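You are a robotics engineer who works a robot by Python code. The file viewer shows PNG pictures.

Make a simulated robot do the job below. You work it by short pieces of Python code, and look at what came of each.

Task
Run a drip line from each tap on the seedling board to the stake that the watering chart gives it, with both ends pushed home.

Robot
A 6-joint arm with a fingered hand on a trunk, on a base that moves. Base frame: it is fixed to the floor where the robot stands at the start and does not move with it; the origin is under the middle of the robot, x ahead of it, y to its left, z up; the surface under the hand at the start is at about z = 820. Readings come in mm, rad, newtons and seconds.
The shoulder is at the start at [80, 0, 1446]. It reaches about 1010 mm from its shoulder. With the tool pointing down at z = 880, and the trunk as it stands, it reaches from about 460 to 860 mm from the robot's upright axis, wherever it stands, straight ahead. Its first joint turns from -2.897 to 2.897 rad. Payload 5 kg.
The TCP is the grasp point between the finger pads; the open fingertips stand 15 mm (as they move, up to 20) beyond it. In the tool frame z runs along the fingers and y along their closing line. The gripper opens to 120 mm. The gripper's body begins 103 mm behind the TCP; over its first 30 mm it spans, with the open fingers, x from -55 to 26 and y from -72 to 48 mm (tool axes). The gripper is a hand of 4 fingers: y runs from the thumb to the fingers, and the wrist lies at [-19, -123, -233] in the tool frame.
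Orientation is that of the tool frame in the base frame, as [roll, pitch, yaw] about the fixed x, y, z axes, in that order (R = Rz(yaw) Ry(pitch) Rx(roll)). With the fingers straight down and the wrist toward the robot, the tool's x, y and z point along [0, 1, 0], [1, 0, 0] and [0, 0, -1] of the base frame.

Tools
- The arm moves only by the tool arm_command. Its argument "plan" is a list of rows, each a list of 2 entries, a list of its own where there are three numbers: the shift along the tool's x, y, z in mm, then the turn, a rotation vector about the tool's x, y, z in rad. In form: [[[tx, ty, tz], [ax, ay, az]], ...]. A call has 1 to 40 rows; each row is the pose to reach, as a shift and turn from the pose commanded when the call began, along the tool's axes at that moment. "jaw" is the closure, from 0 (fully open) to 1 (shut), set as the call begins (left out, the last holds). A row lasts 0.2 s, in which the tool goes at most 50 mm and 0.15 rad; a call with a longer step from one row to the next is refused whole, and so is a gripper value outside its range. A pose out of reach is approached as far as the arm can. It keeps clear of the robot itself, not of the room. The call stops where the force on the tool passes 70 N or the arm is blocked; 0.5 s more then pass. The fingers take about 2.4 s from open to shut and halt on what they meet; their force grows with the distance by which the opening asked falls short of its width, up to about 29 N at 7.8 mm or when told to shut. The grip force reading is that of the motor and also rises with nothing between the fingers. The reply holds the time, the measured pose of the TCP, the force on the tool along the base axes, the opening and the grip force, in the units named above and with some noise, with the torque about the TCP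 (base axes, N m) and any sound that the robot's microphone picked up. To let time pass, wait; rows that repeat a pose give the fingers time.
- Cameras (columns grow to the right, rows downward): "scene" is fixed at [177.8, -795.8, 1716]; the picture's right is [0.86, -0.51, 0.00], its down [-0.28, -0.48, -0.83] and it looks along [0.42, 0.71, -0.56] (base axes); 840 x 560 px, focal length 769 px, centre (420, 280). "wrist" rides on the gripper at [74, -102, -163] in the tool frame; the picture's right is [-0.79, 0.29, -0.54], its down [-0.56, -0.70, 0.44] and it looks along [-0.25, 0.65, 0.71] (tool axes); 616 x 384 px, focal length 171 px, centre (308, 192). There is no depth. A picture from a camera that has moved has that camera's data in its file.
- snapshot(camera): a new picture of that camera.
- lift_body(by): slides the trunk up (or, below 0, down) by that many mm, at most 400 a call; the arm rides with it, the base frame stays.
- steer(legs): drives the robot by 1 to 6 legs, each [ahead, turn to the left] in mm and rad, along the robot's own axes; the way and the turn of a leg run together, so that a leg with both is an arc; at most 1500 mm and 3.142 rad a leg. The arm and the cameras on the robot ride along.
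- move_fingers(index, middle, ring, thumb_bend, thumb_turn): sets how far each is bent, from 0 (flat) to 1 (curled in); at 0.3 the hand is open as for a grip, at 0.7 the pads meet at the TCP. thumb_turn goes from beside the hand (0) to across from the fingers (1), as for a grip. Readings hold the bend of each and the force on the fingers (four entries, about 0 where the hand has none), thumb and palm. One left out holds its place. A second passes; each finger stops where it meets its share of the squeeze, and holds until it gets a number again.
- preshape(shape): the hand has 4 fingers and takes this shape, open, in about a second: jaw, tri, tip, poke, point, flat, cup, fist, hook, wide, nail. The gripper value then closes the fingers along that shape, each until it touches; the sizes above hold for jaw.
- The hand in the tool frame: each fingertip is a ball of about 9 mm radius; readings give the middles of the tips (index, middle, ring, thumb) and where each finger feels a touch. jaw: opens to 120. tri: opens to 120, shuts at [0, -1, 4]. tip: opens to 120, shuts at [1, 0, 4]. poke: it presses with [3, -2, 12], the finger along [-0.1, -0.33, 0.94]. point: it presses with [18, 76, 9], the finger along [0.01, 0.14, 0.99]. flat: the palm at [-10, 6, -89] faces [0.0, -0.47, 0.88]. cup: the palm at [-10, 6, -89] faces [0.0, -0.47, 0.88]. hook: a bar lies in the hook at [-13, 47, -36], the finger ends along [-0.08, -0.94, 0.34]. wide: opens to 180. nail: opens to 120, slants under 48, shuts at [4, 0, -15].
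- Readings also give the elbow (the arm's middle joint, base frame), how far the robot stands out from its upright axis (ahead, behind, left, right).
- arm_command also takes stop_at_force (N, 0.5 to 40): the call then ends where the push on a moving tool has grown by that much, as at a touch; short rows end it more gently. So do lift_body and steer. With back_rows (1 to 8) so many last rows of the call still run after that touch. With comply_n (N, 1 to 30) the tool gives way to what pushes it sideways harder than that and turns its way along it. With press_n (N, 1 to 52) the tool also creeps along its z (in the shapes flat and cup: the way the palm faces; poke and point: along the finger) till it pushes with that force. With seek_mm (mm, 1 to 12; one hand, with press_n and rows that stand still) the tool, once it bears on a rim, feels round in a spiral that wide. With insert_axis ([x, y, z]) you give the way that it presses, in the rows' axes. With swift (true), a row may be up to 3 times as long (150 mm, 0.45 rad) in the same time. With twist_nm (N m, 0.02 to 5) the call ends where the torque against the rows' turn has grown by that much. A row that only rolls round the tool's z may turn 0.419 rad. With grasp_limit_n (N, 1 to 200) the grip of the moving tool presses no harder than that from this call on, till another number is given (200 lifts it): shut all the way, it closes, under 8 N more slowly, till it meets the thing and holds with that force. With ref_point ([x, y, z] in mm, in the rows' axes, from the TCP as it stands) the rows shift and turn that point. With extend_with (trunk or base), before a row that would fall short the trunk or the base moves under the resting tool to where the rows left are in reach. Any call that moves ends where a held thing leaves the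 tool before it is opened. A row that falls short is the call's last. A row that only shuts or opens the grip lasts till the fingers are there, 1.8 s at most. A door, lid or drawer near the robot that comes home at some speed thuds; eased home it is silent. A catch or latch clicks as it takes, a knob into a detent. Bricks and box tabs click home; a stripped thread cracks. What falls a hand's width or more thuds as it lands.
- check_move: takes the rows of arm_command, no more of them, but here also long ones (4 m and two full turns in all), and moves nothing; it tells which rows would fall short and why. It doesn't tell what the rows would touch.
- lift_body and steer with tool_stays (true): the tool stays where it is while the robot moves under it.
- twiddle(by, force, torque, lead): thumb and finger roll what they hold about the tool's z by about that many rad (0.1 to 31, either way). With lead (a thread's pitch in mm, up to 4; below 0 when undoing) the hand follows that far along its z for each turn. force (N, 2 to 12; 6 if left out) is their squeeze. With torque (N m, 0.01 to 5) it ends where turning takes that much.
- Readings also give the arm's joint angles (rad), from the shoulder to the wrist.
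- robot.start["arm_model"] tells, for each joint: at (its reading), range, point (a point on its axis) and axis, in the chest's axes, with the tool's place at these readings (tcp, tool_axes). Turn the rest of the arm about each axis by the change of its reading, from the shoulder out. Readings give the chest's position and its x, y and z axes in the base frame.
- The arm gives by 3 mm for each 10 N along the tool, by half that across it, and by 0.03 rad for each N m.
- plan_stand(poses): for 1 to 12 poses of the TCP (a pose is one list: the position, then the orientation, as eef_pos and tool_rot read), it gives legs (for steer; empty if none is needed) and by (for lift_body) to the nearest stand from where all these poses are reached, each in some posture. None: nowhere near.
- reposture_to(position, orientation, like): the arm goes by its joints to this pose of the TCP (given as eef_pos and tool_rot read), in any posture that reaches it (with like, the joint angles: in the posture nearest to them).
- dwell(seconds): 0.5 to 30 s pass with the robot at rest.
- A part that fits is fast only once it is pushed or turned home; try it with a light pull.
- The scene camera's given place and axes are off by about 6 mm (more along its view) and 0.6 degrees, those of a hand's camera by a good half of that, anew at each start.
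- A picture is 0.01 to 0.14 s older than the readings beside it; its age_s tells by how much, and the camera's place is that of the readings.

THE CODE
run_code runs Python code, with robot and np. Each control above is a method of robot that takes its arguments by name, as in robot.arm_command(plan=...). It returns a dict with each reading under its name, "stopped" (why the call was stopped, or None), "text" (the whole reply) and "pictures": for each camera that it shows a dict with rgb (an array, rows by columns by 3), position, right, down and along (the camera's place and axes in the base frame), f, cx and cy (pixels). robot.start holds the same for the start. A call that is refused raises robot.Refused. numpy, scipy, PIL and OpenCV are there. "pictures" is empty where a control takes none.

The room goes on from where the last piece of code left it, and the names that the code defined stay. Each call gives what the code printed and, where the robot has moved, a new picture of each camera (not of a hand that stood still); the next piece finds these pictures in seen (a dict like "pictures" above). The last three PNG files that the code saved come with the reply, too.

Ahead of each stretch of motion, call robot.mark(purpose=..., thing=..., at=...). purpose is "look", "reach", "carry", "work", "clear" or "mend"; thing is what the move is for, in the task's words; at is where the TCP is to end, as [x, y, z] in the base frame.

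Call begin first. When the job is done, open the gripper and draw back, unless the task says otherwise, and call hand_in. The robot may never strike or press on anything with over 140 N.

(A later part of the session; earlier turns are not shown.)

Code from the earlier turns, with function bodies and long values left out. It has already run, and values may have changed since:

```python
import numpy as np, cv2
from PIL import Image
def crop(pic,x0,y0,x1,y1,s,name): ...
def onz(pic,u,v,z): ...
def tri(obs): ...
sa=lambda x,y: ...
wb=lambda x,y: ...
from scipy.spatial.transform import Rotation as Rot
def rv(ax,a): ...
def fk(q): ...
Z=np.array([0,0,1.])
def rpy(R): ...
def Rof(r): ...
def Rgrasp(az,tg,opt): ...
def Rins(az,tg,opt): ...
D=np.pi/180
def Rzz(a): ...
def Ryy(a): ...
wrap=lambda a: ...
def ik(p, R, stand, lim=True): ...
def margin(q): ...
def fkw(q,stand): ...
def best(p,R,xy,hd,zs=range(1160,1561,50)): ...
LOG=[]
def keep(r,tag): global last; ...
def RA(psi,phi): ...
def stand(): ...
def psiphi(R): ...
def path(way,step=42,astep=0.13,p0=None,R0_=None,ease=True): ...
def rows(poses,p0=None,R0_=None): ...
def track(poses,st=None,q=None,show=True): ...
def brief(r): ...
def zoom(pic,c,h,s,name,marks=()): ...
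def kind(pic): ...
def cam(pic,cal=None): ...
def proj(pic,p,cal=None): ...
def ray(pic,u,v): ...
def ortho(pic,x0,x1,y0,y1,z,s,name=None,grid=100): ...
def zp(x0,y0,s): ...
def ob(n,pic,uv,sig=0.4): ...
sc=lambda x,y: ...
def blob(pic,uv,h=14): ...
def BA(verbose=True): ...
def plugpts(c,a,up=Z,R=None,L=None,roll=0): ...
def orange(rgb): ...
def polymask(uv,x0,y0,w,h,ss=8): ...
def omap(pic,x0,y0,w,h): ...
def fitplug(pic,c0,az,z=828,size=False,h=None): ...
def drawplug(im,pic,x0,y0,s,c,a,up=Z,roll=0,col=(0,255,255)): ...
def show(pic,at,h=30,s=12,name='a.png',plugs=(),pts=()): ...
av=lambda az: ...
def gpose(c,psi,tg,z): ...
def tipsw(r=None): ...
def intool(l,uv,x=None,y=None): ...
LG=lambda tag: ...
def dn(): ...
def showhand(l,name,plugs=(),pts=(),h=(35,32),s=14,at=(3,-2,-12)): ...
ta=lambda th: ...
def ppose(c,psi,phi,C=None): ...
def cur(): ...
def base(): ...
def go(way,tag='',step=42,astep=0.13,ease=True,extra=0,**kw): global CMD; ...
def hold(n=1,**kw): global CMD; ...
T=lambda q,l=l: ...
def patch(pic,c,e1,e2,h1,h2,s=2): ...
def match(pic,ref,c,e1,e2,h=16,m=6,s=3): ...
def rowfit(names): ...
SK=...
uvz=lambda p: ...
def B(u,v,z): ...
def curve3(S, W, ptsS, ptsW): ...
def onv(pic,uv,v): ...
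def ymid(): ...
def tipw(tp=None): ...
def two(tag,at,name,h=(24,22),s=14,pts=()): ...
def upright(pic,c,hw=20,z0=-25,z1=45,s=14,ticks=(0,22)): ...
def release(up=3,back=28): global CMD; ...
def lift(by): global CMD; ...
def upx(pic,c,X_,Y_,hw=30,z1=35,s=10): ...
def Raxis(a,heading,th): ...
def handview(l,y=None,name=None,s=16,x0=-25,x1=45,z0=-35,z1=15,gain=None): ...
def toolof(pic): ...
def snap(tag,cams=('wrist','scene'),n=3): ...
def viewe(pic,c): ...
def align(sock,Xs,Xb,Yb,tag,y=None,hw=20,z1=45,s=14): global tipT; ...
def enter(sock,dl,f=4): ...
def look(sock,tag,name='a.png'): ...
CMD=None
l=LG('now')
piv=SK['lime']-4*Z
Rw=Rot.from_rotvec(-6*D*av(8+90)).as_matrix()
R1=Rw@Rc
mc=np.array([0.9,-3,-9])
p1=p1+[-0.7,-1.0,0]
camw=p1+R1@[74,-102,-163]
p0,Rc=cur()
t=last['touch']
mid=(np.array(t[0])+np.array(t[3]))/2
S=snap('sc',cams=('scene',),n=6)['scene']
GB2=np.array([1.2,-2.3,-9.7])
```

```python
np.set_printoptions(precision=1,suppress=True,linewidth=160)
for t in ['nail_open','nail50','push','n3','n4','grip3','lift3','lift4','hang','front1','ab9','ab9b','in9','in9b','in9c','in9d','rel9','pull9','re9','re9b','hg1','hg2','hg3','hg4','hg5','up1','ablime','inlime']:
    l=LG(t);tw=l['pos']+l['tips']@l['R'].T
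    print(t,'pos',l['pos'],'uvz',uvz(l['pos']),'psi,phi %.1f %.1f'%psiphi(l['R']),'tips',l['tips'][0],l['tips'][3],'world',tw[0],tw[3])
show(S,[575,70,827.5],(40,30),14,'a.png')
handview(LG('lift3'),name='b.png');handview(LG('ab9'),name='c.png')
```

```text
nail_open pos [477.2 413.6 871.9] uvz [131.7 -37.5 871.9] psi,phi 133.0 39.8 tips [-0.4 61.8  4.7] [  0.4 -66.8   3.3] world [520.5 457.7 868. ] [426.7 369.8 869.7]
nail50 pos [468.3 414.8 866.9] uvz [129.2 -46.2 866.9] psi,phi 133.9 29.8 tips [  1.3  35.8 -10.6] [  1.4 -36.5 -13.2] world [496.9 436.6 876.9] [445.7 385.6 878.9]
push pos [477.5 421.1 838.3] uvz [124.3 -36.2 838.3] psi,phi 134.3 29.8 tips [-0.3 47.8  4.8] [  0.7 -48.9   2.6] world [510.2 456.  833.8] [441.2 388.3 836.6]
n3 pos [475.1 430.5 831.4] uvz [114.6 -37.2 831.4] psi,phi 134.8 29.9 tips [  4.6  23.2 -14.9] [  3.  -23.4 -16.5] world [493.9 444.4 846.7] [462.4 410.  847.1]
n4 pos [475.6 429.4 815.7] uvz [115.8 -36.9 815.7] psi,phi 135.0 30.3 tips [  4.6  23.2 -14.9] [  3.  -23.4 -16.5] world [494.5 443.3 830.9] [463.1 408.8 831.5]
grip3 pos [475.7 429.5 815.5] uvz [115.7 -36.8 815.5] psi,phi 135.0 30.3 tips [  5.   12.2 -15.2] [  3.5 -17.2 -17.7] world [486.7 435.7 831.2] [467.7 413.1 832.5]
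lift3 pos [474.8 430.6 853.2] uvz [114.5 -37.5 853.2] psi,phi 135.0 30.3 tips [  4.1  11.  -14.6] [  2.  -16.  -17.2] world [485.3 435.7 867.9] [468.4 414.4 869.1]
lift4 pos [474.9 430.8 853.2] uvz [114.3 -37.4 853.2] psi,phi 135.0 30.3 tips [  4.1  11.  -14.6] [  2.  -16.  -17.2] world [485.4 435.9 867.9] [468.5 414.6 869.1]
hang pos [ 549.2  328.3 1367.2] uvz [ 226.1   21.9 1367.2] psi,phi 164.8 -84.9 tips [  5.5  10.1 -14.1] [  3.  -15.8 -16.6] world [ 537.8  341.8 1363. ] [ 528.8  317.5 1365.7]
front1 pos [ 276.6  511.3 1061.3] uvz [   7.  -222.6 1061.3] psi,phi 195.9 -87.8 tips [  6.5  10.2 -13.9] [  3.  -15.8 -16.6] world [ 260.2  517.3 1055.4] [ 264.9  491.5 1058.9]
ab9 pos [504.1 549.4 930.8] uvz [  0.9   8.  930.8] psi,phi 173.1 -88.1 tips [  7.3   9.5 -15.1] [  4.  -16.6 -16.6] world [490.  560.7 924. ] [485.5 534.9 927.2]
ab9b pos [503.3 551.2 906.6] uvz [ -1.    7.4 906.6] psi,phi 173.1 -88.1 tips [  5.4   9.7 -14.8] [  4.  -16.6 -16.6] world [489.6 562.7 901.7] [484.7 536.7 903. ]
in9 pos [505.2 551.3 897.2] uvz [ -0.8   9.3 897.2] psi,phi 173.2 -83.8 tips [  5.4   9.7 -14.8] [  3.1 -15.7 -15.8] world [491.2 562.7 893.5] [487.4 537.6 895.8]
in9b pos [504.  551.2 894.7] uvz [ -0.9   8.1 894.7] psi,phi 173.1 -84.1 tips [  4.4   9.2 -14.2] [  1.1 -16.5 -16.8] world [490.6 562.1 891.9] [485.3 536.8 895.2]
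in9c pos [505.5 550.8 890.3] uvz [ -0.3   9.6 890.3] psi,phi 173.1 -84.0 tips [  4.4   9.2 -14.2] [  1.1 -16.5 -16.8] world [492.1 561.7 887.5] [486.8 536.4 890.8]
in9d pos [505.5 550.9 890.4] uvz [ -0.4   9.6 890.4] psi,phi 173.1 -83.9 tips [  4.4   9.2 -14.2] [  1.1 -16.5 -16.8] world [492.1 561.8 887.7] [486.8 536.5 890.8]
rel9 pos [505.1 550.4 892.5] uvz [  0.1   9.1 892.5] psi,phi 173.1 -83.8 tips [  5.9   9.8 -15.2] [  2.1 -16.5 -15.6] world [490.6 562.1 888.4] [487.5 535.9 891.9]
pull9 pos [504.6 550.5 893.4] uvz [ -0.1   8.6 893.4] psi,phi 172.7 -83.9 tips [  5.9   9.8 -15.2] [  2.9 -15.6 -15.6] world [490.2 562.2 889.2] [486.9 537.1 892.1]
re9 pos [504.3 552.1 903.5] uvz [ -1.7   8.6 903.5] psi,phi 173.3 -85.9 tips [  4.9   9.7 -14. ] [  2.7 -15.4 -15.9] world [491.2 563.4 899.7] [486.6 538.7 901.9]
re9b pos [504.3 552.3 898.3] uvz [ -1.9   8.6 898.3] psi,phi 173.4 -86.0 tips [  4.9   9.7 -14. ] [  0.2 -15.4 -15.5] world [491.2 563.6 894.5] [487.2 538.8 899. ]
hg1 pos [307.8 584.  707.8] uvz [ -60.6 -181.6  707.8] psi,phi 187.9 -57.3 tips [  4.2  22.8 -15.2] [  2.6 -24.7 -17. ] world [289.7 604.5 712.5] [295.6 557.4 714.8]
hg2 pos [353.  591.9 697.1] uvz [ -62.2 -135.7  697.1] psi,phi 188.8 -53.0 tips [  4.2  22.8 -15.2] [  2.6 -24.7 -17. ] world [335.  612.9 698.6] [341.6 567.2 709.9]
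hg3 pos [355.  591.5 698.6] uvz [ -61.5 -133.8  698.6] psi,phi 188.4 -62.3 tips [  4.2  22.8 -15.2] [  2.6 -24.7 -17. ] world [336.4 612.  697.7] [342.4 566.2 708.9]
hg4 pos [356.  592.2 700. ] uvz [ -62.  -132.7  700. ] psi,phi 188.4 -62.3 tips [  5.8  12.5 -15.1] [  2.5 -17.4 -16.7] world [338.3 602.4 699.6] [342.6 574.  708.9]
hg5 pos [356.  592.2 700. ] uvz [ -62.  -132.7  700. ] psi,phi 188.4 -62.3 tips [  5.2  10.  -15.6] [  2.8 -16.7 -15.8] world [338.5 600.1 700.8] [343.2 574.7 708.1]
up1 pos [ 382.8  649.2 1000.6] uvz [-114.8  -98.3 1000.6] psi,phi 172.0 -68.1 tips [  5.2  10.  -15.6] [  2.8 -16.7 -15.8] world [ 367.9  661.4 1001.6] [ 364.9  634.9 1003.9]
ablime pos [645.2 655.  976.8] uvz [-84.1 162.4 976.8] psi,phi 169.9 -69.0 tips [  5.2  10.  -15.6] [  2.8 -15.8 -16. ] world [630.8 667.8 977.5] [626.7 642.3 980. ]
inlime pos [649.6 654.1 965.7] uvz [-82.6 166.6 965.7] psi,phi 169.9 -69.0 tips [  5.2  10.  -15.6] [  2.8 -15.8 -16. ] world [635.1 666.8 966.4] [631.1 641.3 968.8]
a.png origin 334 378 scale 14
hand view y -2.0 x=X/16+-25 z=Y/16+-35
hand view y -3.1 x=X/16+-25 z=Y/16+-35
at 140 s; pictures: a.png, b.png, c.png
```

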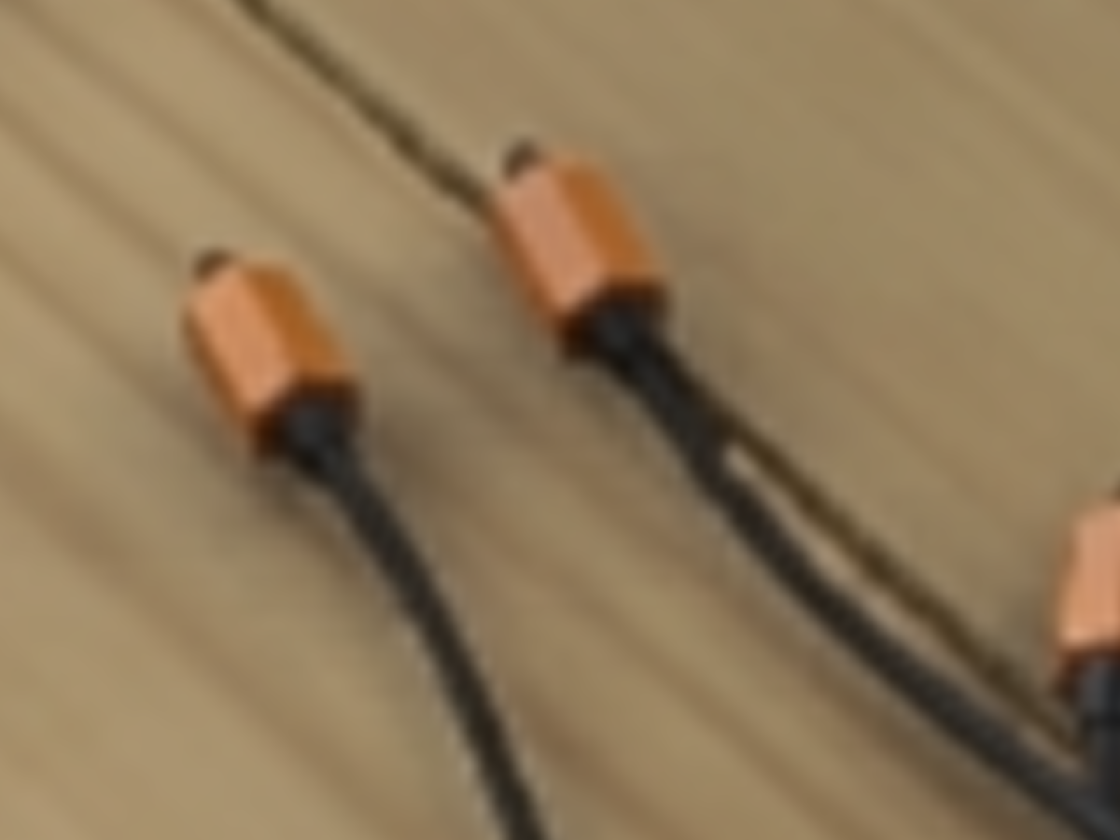

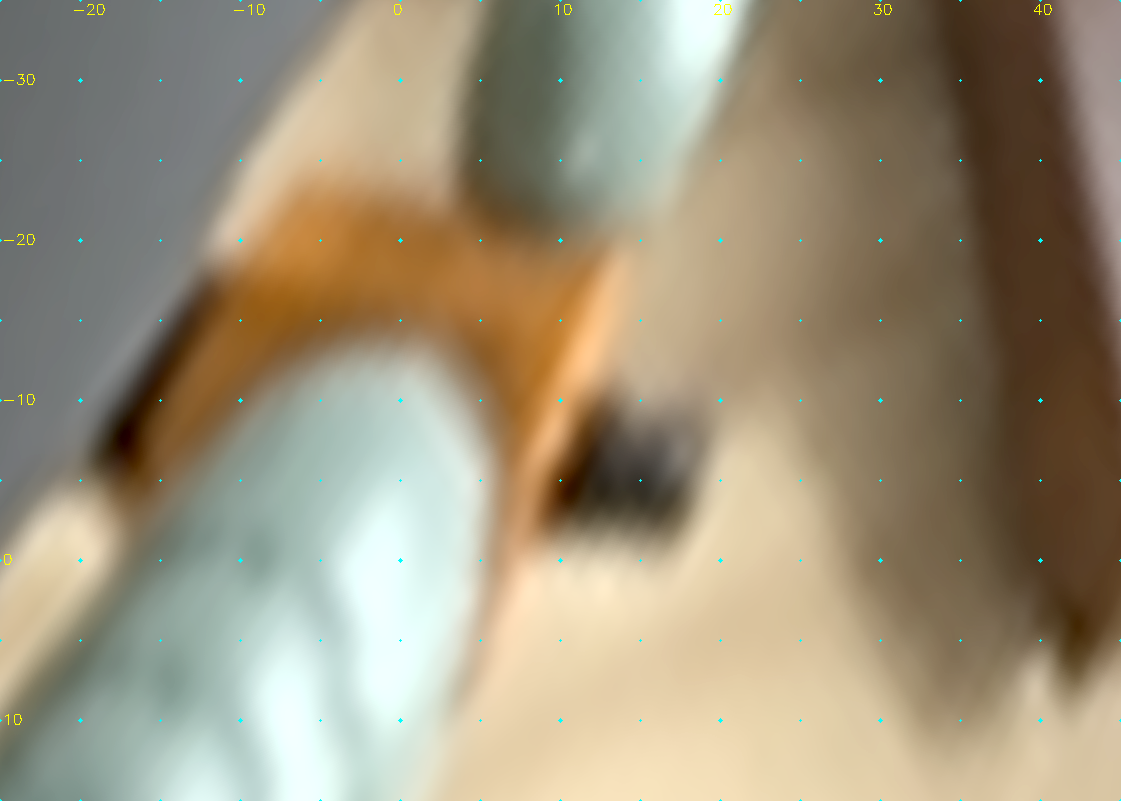

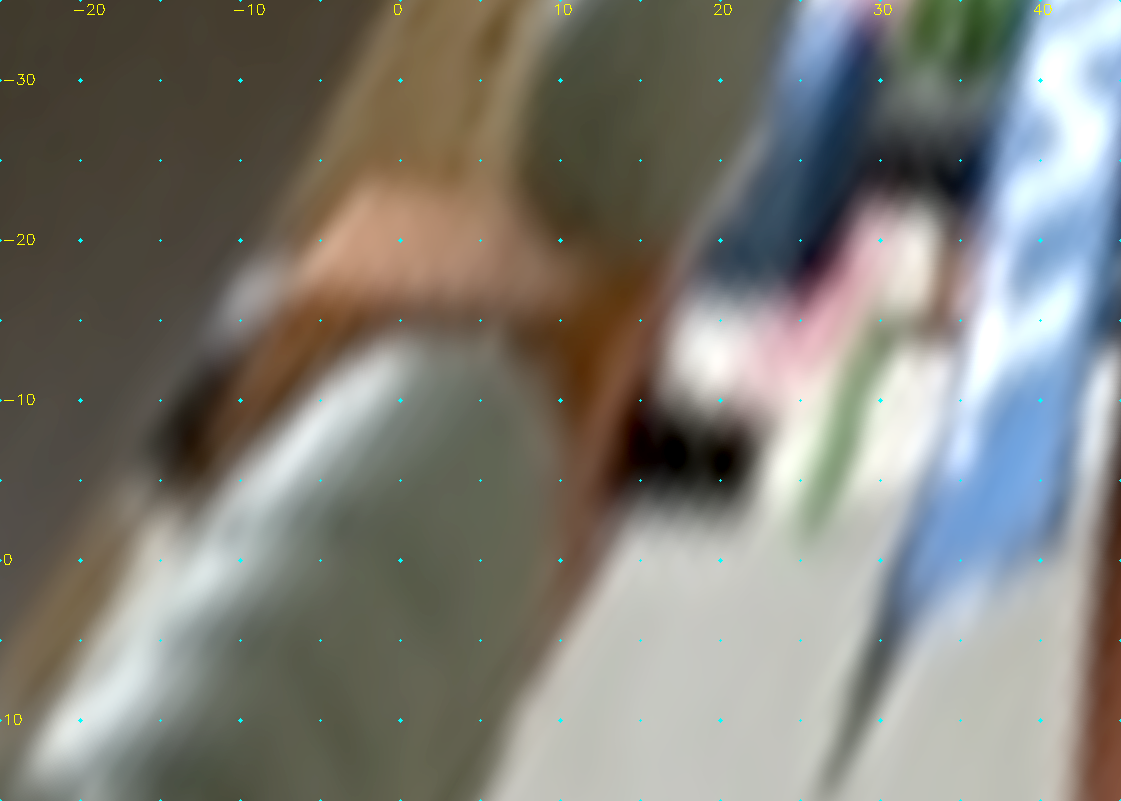

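```python
ZP=827.5
def plugfrom(pic,rear,tip,z=ZP):
    a=onz(pic,*rear,z);b=onz(pic,*tip,z);d=b-a;L=np.linalg.norm(d);d/=L
    c=(a+12*d+b-21*d)/2
    print('centre',c,'az %.1f len %.1f'%(np.arctan2(d[1],d[0])/D,L));return c,np.arctan2(d[1],d[0])/D
f=zp(334,378,14)
F2,az2=plugfrom(S,f(310,418),f(212,264));F1,az1=plugfrom(S,f(615,322),f(522,158))
print(fitplug(S,F2,az2,ZP),fitplug(S,F1,az1,ZP))
def prepose(c,psi,side=1,z=880,gap=19.5):
    # upright finger (index if side=1, thumb if -1) over the gap beside the plug
    R=RA(psi,0);tp=np.array([0,48*side,4.8 if side>0 else 2.6])
    g=np.array([c[0],c[1],z])+R[:,1]*side*gap-R[:,0]*2
    return g-R@tp,R
p0,Rc=cur()
pp,Rp=prepose(F2,87,1,880)
way=[(p0-Rc[:,2]*35+3*Z,Rc),(B(-100,40,1030),RA(168,-64)),(B(-70,-90,1090),RA(158,-55)),(np.array([470,330,1060.]),RA(120,-25)),(pp+[-5,25,50],RA(90,-3)),(pp,Rp)]
t=track(path(way));print(np.round(t['Q'],2)[::2])
```

```text
centre [549.6  98.1 827.5] az 86.5 len 30.5
centre [589.4  94.8 827.5] az 83.0 len 32.2
(array([549.4, 100.4,  84. ]), np.float64(34.121399264036)) (array([589.6,  97.6,  82.3]), np.float64(35.847035155354156))
rows 23 margin -0.02 maxjump 0.19 elbow z 949 wrist z 1068 end q [-0.27, -0.01, 0.0, 2.21, -0.19, -1.58, 0.26]
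[[-1.1  0.8  0.   0.8 -1.  -0.6 -0.2]
 [-1.1  0.7  0.   1.1 -0.8 -0.9 -0.4]
 [-1.2  0.7  0.   1.3 -0.8 -1.1 -0.5]
 [-1.4  0.7  0.   1.5 -0.8 -1.4 -0.5]
 [-1.4  0.6  0.   1.7 -0.8 -1.6 -0.4]
 [-1.2  0.6  0.   1.9 -0.8 -1.8 -0.3]
 [-1.1  0.5  0.   2.  -0.7 -1.9 -0.2]
 [-0.9  0.5  0.   2.1 -0.7 -2.  -0.2]
 [-0.8  0.4  0.   2.2 -0.5 -2.  -0.1]
 [-0.6  0.2  0.   2.3 -0.4 -1.9  0.1]
 [-0.4  0.1  0.   2.3 -0.3 -1.8  0.2]
 [-0.3 -0.   0.   2.2 -0.2 -1.6  0.3]]
at 140 s; pictures: none, as the robot has not moved
```

```python
print([np.round(j['range'],2).tolist() for j in robot.start['arm_model']['joints']] if 'joints' in robot.start['arm_model'] else robot.start['arm_model'])
F2=np.array([549.5,99.3,ZP]);az2=85.5
pp,Rp=prepose(F2,az2,1,875)
def way1():
    p0,Rc=cur()
    return [(p0-Rc[:,2]*35+3*Z,Rc),(B(-100,40,1025),RA(168,-66)),(B(-70,-80,1065),RA(162,-64)),(np.array([470,350,1020.]),RA(128,-42)),(pp+[-5,35,45],RA(92,-8)),(pp,Rp)]
t=track(path(way1()))
if t['margin']>0.05:
    robot.mark(purpose='clear',thing='drip line in lime stake',at=[float(v) for v in way1()[0][0]])
    hold(3,press_n=1,insert_axis=dn())
    hold(1,jaw=0.78)
    look('lime','rellime')
```

```text
{'at': [-1.04737, 0.7491, 0.0, 1.59034, -0.58678, -1.91655, 0.72344], 'range': [[-2.86234, 2.86234], [-1.15192, 2.16421], [0.0, 0.0], [0.03491, 2.56563], [-2.86234, 2.86234], [-2.00713, 2.00713], [-3.00197, 3.00197]], 'point': [[79.9, -0.3, 105.1], [79.9, -0.3, 0.1], [121.5, 71.8, -89.3], [232.7, 264.4, -271.6], [285.2, 355.5, -223.8], [368.2, 499.3, -63.1], [410.3, 499.4, -119.1]], 'axis': [[0.0001, 0.0002, -1.0], [0.8661, -0.4998, 0.0], [0.0, 0.0, 0.0], [0.8661, -0.4998, 0.0], [0.3593, 0.6225, 0.6953], [0.5289, -0.7496, 0.3979], [0.6017, 0.0005, -0.7987]], 'slides': [False, False, False, False, False, False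, False], 'tcp': [491.1, 518.9, -296.2], 'tool_axes': [[-0.0002, 1.0, 0.0005], [1.0, 0.0002, -0.0002], [-0.0002, 0.0005, -1.0]]}
rows 23 margin 0.17 maxjump 0.18 elbow z 949 wrist z 1068 end q [-0.29, -0.02, 0.0, 2.2, -0.22, -1.57, 0.3]
t 140.4 pos [647.3 655.3 954.3] psi,phi 171.2 -68.1 F [1.1, -2.8, 3.8] T [0.0, -0.05, 0.08] w 4.4 gf 28.7 ff [26.1, 0.1, 0.0, 0.0, 32.6, 0.0] stopped None
  tips [4.7, 9.8, -13.8] [-0.6, -14.9, -17.1] q [-1.03, 0.82, 0.0, 0.73, -1.012, -0.574, -0.244] chest z 1355.8
  | mean force: [1.33, -3.1, 9.2]
  | touch: [[2.6, 3.7, -9.4], -, -, [1.2, -10.4, -11.5]]
  | joints allow a turn about the tool's z of: [0.0, -0.698]
t 142.5 pos [647.5 655.4 954.2] psi,phi 171.1 -68.1 F [0.0, -0.9, 0.7] T [-0.01, 0.0, 0.05] w 27.4 gf 0.1 ff [0.1, 0.0, 0.0, 0.0, 0.1, 0.1] stopped None
  tips [3.2, 22.4, -14.3] [2.4, -24.0, -15.6] q [-1.03, 0.82, 0.0, 0.73, -1.011, -0.576, -0.246] chest z 1355.8
  | mean force: [-0.11, -0.43, 0.73]
  | joints allow a turn about the tool's z of: [0.0, -0.698]
at 143 s; pictures: scene, wrist, a.png
```

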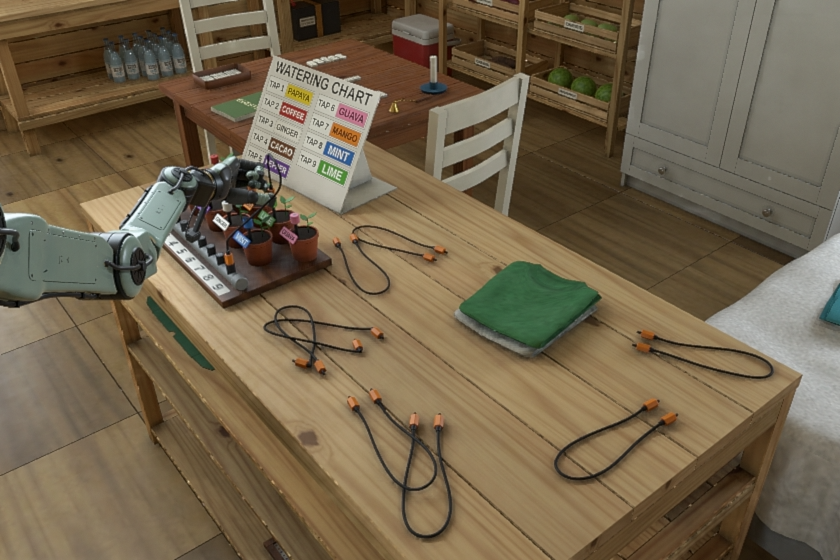

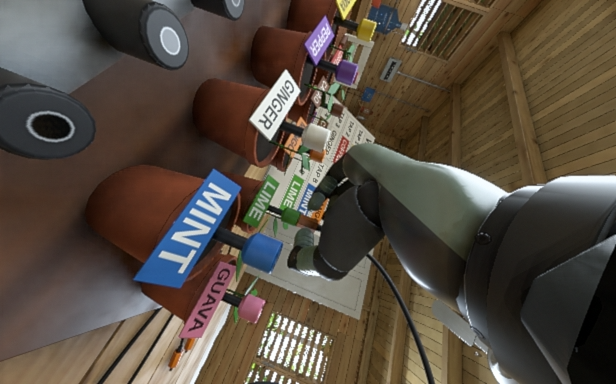

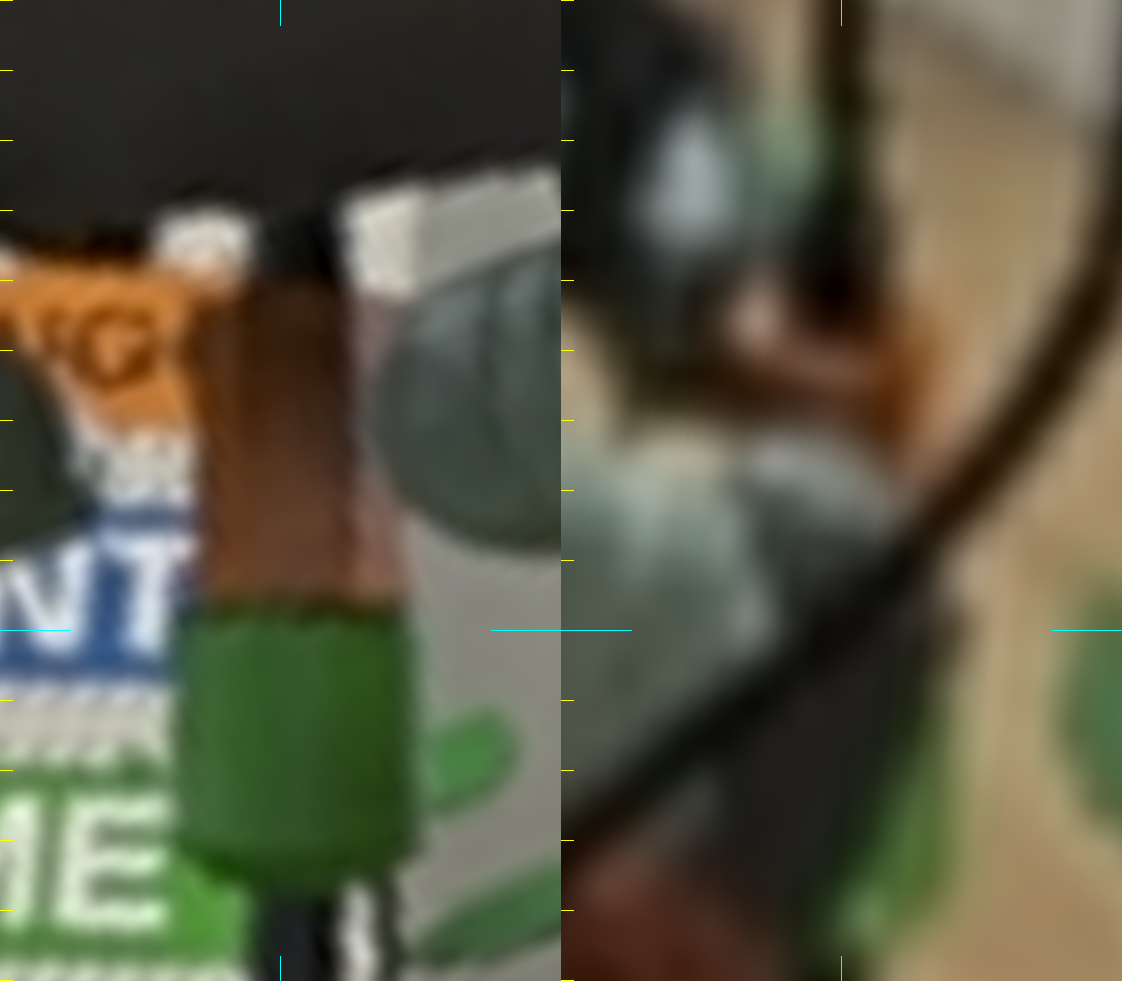

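```python
w=way1()
robot.mark(purpose='clear',thing='drip line in lime stake',at=[float(v) for v in w[1][0]])
p0,Rb=base();ps=path(w,p0=p0,R0_=Rb)
def run(poses,tag='',**kw):
    global CMD
    p0,Rb=base();t=track(poses)
    assert t and t['margin']>0.0 and t['ez']>930,'path not ok'
    r=robot.arm_command(plan=rows(poses,p0,Rb),**kw);keep(r,tag);brief(r)
    CMD=None if (r['stopped'] or 'press_n' in kw or 'comply_n' in kw) else poses[-1]
    if CMD is not None: print('  err',cur()[0]-CMD[0],np.round(Rot.from_matrix(CMD[1].T@cur()[1]).as_rotvec()/D,1))
    return r
go(w[:2],step=45)
robot.mark(purpose='reach',thing='drip line for tap 8',at=[float(v) for v in pp])
go(w[2:],jaw=0.35,step=48,astep=0.14)
P=snap('pre8')
ortho(P['wrist'],490,650,20,170,ZP,6,'a.png',grid=20)
show(P['scene'],B(-40,80,960),(70,60),8,'b.png')
```

```text
rows 5 margin 0.78 maxjump 0.15 elbow z 1060 wrist z 1071 end q [-1.21, 0.67, 0.0, 1.25, -0.86, -0.99, -0.45]
t 144.0 pos [ 520.6  653.2 1022.3] psi,phi 168.0 -65.9 F [-0.7, -0.1, -0.4] T [-0.03, 0.02, 0.02] w 26.9 gf 0.1 ff [0.0, 0.1, 0.0, 0.0, 0.0, 0.1] stopped None
  tips [3.2, 22.4, -14.3] [3.8, -23.3, -16.6] q [-1.213, 0.663, 0.0, 1.248, -0.857, -0.986, -0.454] chest z 1355.8
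  | joints allow a turn about the tool's z of: [1.047, -1.222]
  err [-1.2 -0.6 -2.7] [ 0.1  0.1 -0.2]
rows 17 margin 0.16 maxjump 0.13 elbow z 948 wrist z 1113 end q [-0.28, -0.02, 0.0, 2.21, -0.21, -1.57, 0.29]
t 147.9 pos [519.4  99.2 880.9] psi,phi 85.1 -0.2 F [0.5, 0.3, -0.6] T [0.0, 0.0, 0.01] w 80.8 gf 0.1 ff [0.0, 0.0, 0.0, 0.1, 0.0, 0.0] stopped None
  tips [0.6, 47.5, 4.3] [0.4, -48.6, 4.6] q [-0.279, -0.026, 0.0, 2.211, -0.218, -1.574, 0.291] chest z 1355.8
  | joints allow a turn about the tool's z of: [0.873, -1.571]
  err [-1.5 -0.3  1.1] [ 0.  -0.2  0.4]
b.png origin 181 150 scale 8
at 148 s; pictures: scene, wrist, a.png, b.png
```

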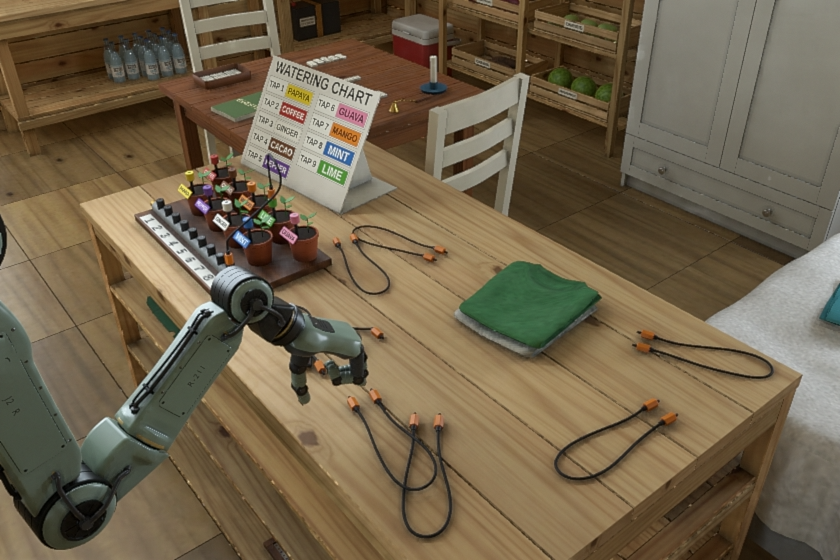

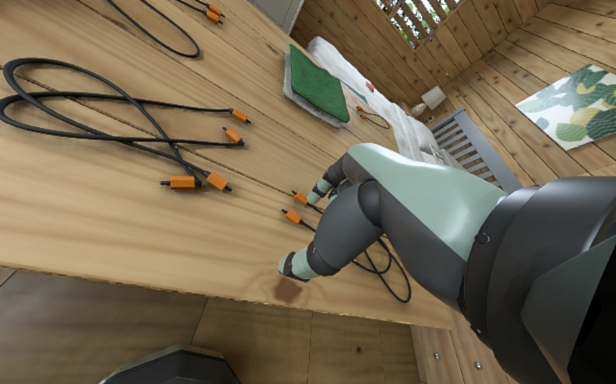

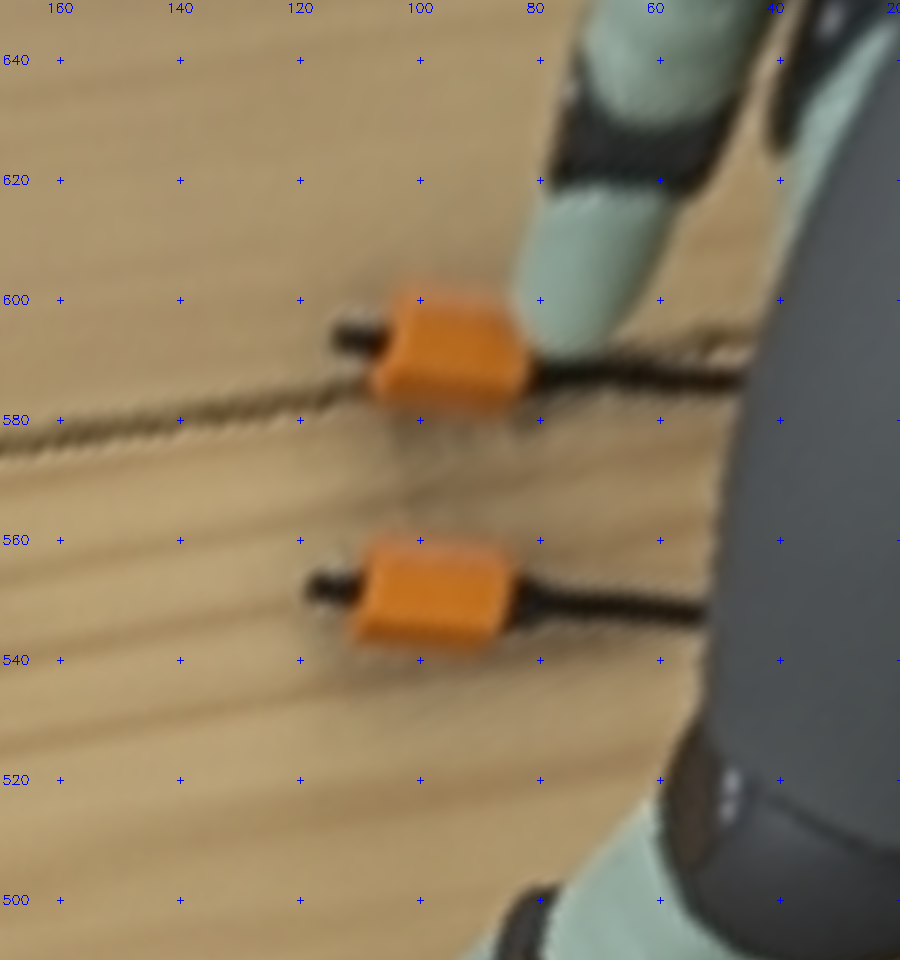

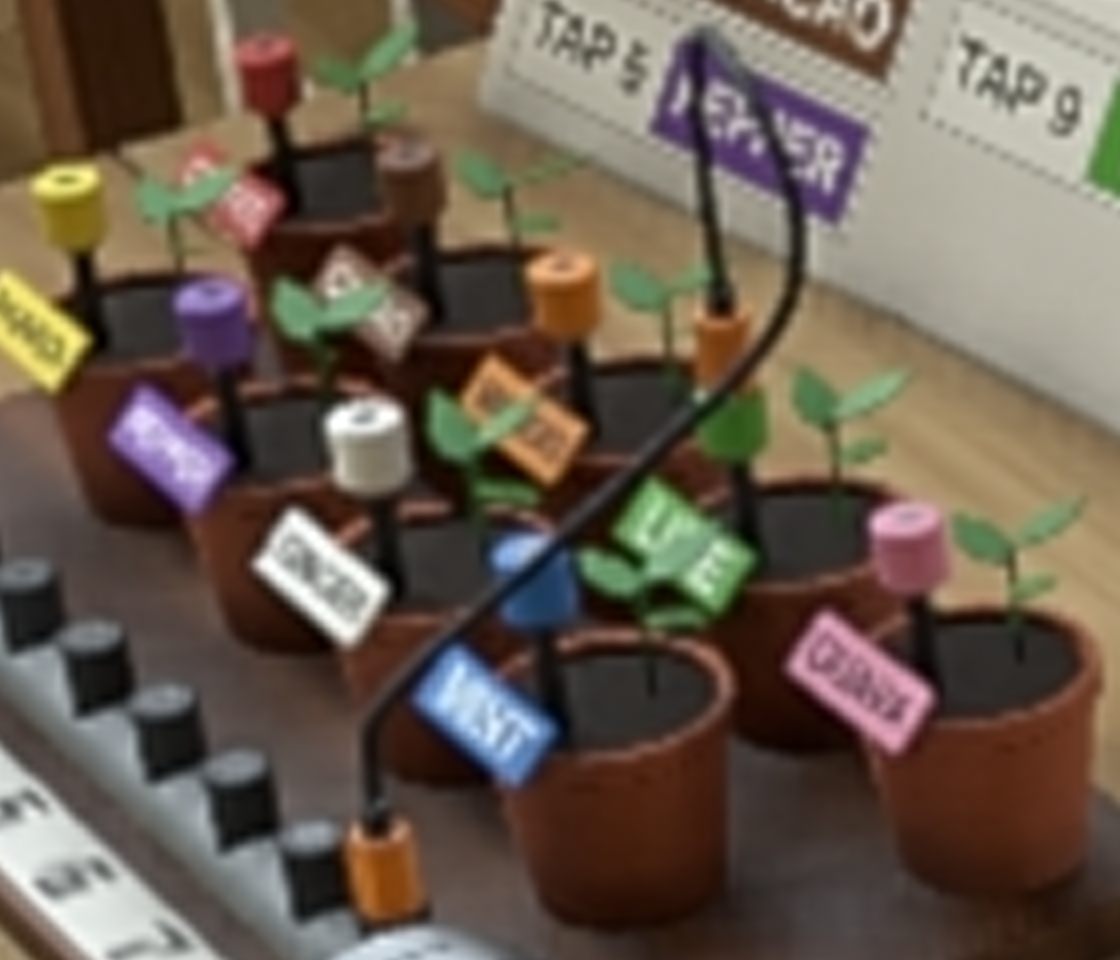

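```python
def err():
    return (cur()[0]-CMD[0]) if CMD is not None else np.zeros(3)
def lower(c,psi,side=1,gap=20,back=5,push=0,what='drip line'):
    R=RA(psi,0);e=err()*[1,1,0.6]
    g=np.array([c[0],c[1],0])-back*R[:,0]
    pc=g-R@[3.8,-2,0];pc[2]=839.5;pc=pc-e
    robot.mark(purpose='reach',thing=what,at=[float(v) for v in pc*[1,1,0]+815*Z])
    if side:
        fy=47.5 if side>0 else -48.6
        pg=pc+R[:,1]*(side*gap-2-fy)+R[:,0]*5
        pe=pc+R[:,1]*side*push+R[:,0]*5
        go([(pg+16*Z,R),(pg+1*Z,R),(pg*0.7+pe*0.3,R),(pe,R)],step=14)
    r=run([(pc,R)]*2+[(pc-Z*d,R) for d in (5,10,15,20,25,28)],jaw=0.78,stop_at_force=3)
    print(tipsw()[[0,3]])
F2=np.array([551,97.6,ZP]);az2=87
lower(F2,az2,what='drip line for tap 8')
P=snap('dn8');handview(LG('dn8'),y=-2,name='a.png')
ortho(P['wrist'],490,650,20,170,ZP,6,'b.png',grid=20)
```

```text
rows 6 margin 0.37 maxjump 0.05 elbow z 947 wrist z 1073 end q [-0.23, 0.01, 0.0, 2.05, -0.17, -1.43, 0.25]
t 149.4 pos [551.5  92.5 840.4] psi,phi 87.1 -0.3 F [-0.1, 0.5, -0.3] T [0.01, 0.01, 0.0] w 80.7 gf 0.0 ff [0.0, 0.0, 0.0, 0.1, 0.0, 0.1] stopped None
  tips [0.6, 47.5, 4.3] [0.4, -48.6, 4.6] q [-0.227, 0.002, 0.0, 2.053, -0.171, -1.433, 0.244] chest z 1355.8
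  | joints allow a turn about the tool's z of: [1.222, -1.745]
  err [-3.4 -1.   0.4] [ 0.3 -0.3 -0.1]
rows 8 margin 0.51 maxjump 0.01 elbow z 948 wrist z 1045 end q [-0.21, -0.02, 0.0, 1.99, -0.16, -1.35, 0.25]
t 152.0 pos [551.1  87.9 814.7] psi,phi 87.0 -0.2 F [-1.1, 0.1, 3.3] T [0.0, -0.05, 0.0] w 26.9 gf 0.1 ff [3.3, 0.0, 0.0, 0.0, 0.0, 0.1] stopped stopped in row 8: the force on the tool changed by as much as was asked; the commanded pose now lies on the row's line, as far along as the tool got
  tips [3.7, 22.9, -15.1] [2.9, -22.7, -16.9] q [-0.213, -0.023, 0.0, 2.002, -0.166, -1.353, 0.246] chest z 1356.4
  | touch: [[7.8, 18.5, -5.9], -, -, -]
  | joints allow a turn about the tool's z of: [1.222, -1.92]
  | stopped in row 8: the force on the tool changed by as much as was asked; the commanded pose now lies on the row's line, as far along as the tool got
[[574.1  90.5 829.8]
 [528.5  92.  831.5]]
hand view y -2 x=X/16+-25 z=Y/16+-35
at 152 s; pictures: scene, wrist, a.png, b.png
```

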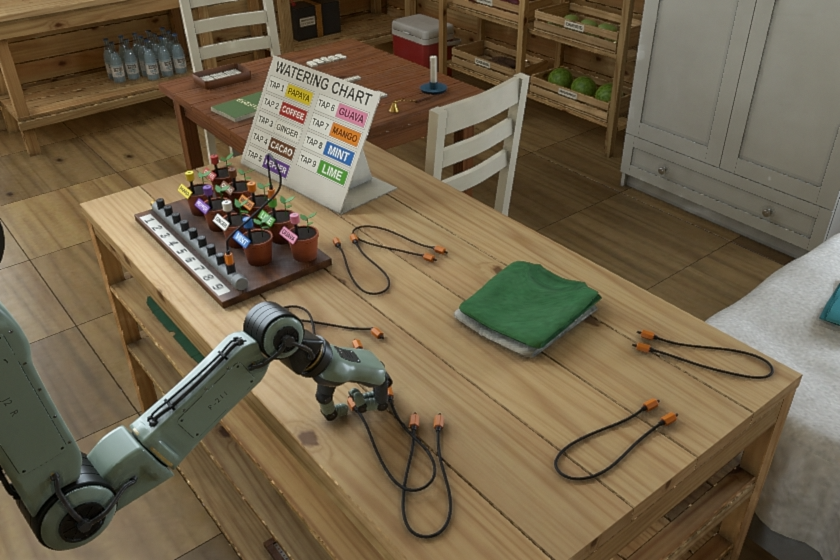

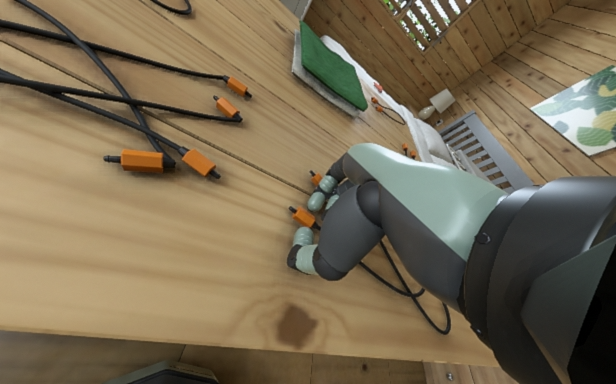

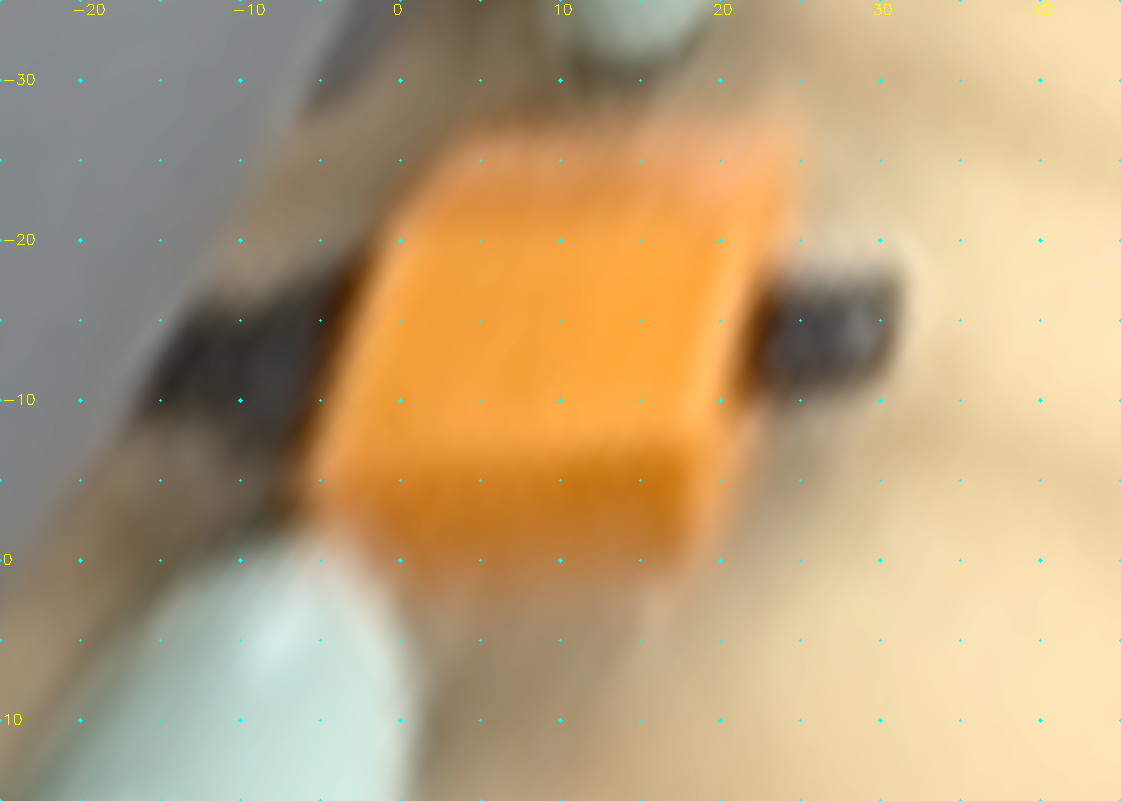

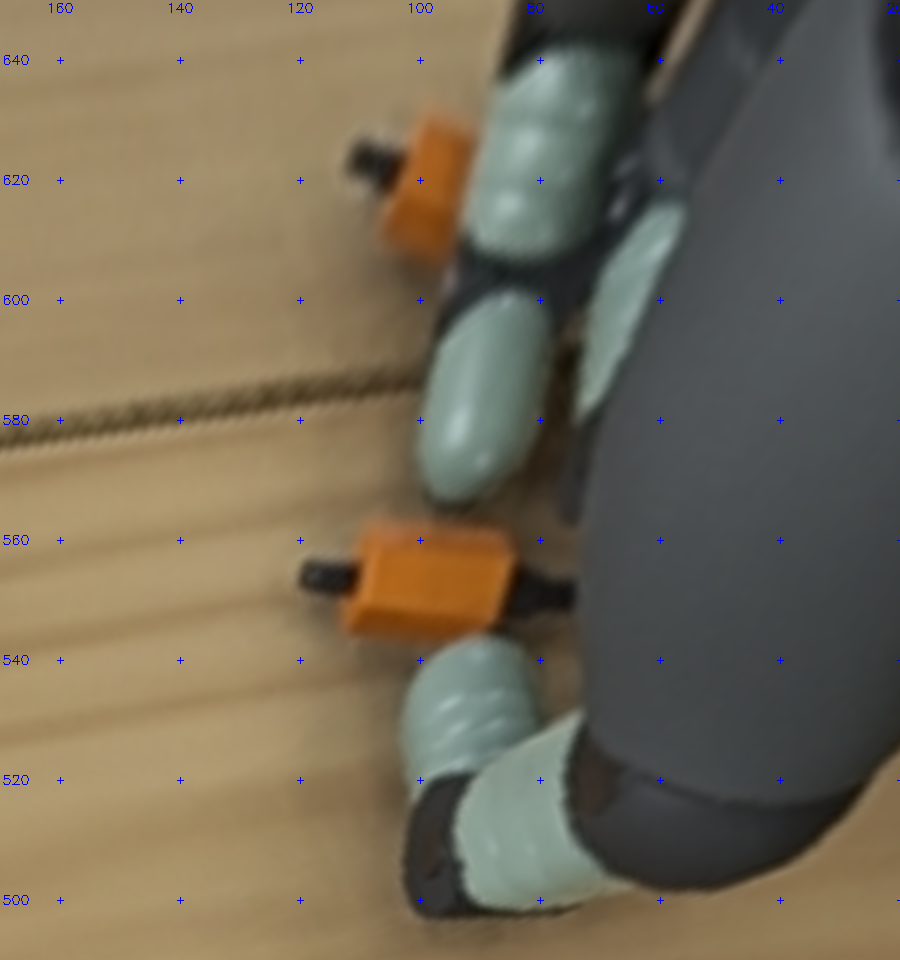

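```python
def shut(tag):
    hold(1,jaw=1,grasp_limit_n=5,press_n=3,insert_axis=dn())
    if max(last['finger forces'][0],last['finger forces'][4])<3 or last['grip_width']>12: hold(1,jaw=1,grasp_limit_n=5,press_n=3,insert_axis=dn())
    snap(tag,cams=('wrist',));return handview(LG(tag))
a=shut('gr8');Image.fromarray(a).save('a.png')
```

```text
t 153.3 pos [551.8  88.9 814.1] psi,phi 86.9 -0.2 F [0.2, -0.3, 2.3] T [0.01, 0.0, 0.01] w 13.0 gf 5.1 ff [3.0, 0.1, 0.0, 0.1, 2.1, 0.0] stopped None
  tips [4.8, 14.1, -15.0] [3.0, -16.8, -17.3] q [-0.213, -0.023, 0.0, 2.0, -0.166, -1.354, 0.246] chest z 1356.4
  | touch: [[7.7, 9.6, -10.1], -, -, [2.7, -9.6, -12.9]]
  | joints allow a turn about the tool's z of: [1.222, -1.92]
t 154.0 pos [551.7  88.9 814.1] psi,phi 86.9 -0.2 F [-0.1, -0.2, 2.7] T [0.01, -0.02, 0.01] w 11.8 gf 5.0 ff [4.9, 0.0, 0.0, 0.0, 3.6, 0.1] stopped None
  tips [5.2, 13.3, -14.5] [3.0, -16.8, -17.3] q [-0.213, -0.023, 0.0, 1.998, -0.166, -1.353, 0.248] chest z 1356.4
  | touch: [[6.7, 9.2, -10.7], -, -, [3.2, -10.3, -13.7]]
  | joints allow a turn about the tool's z of: [1.396, -1.92]
at 154 s; pictures: scene, wrist, a.png
```

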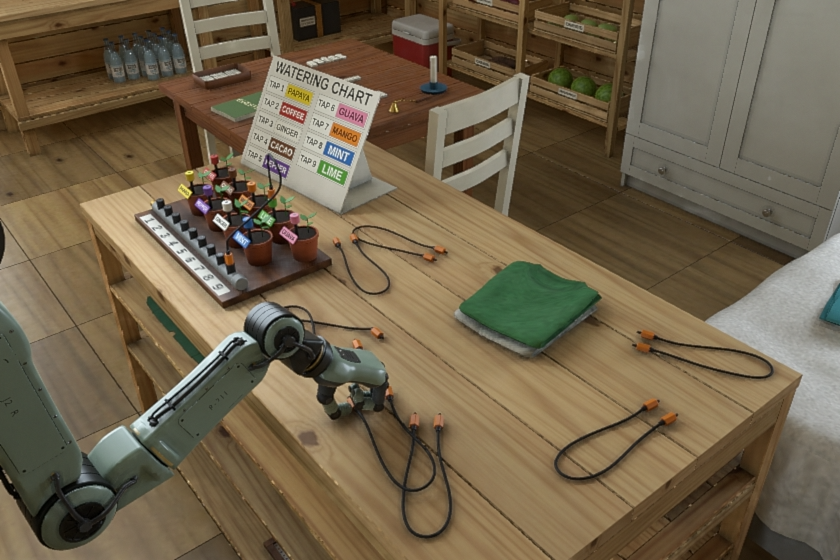

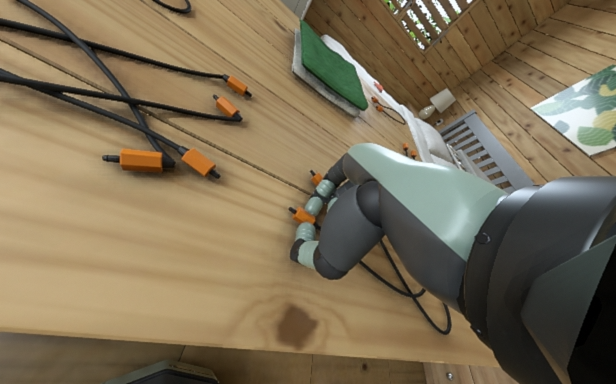

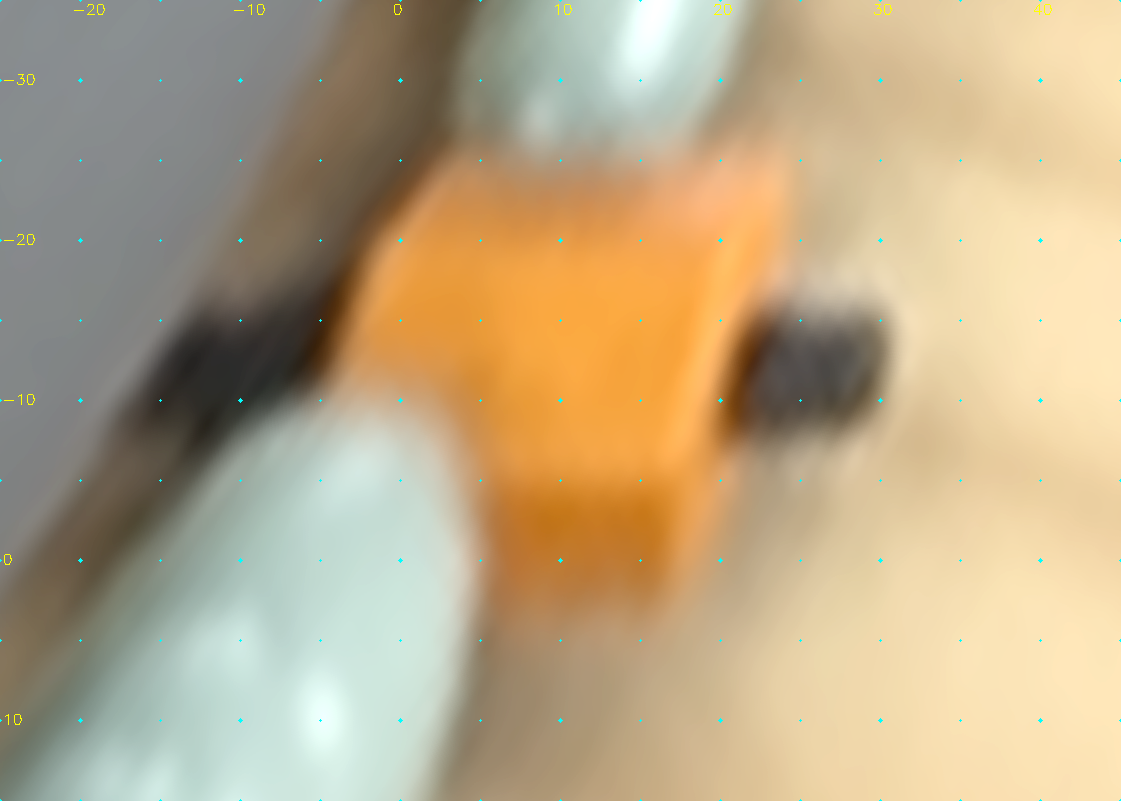

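```python
ims=[]
for t in ['hang','front1','ab9','hg1']:
    l=LG(t);ims.append(cv2.resize(l['pics']['scene']['rgb'][0:420,40:400],None,fx=1.6,fy=1.6,interpolation=cv2.INTER_CUBIC))
Image.fromarray(np.vstack([np.hstack(ims[:2]),np.hstack(ims[2:])])).save('a.png')
ims=[LG(t)['pics']['wrist']['rgb'] for t in ['hang','front1','ab9','hg1']]
Image.fromarray(np.vstack([np.hstack(ims[:2]),np.hstack(ims[2:])])).save('b.png')
```

```text
at 154 s; pictures: a.png, b.png
```

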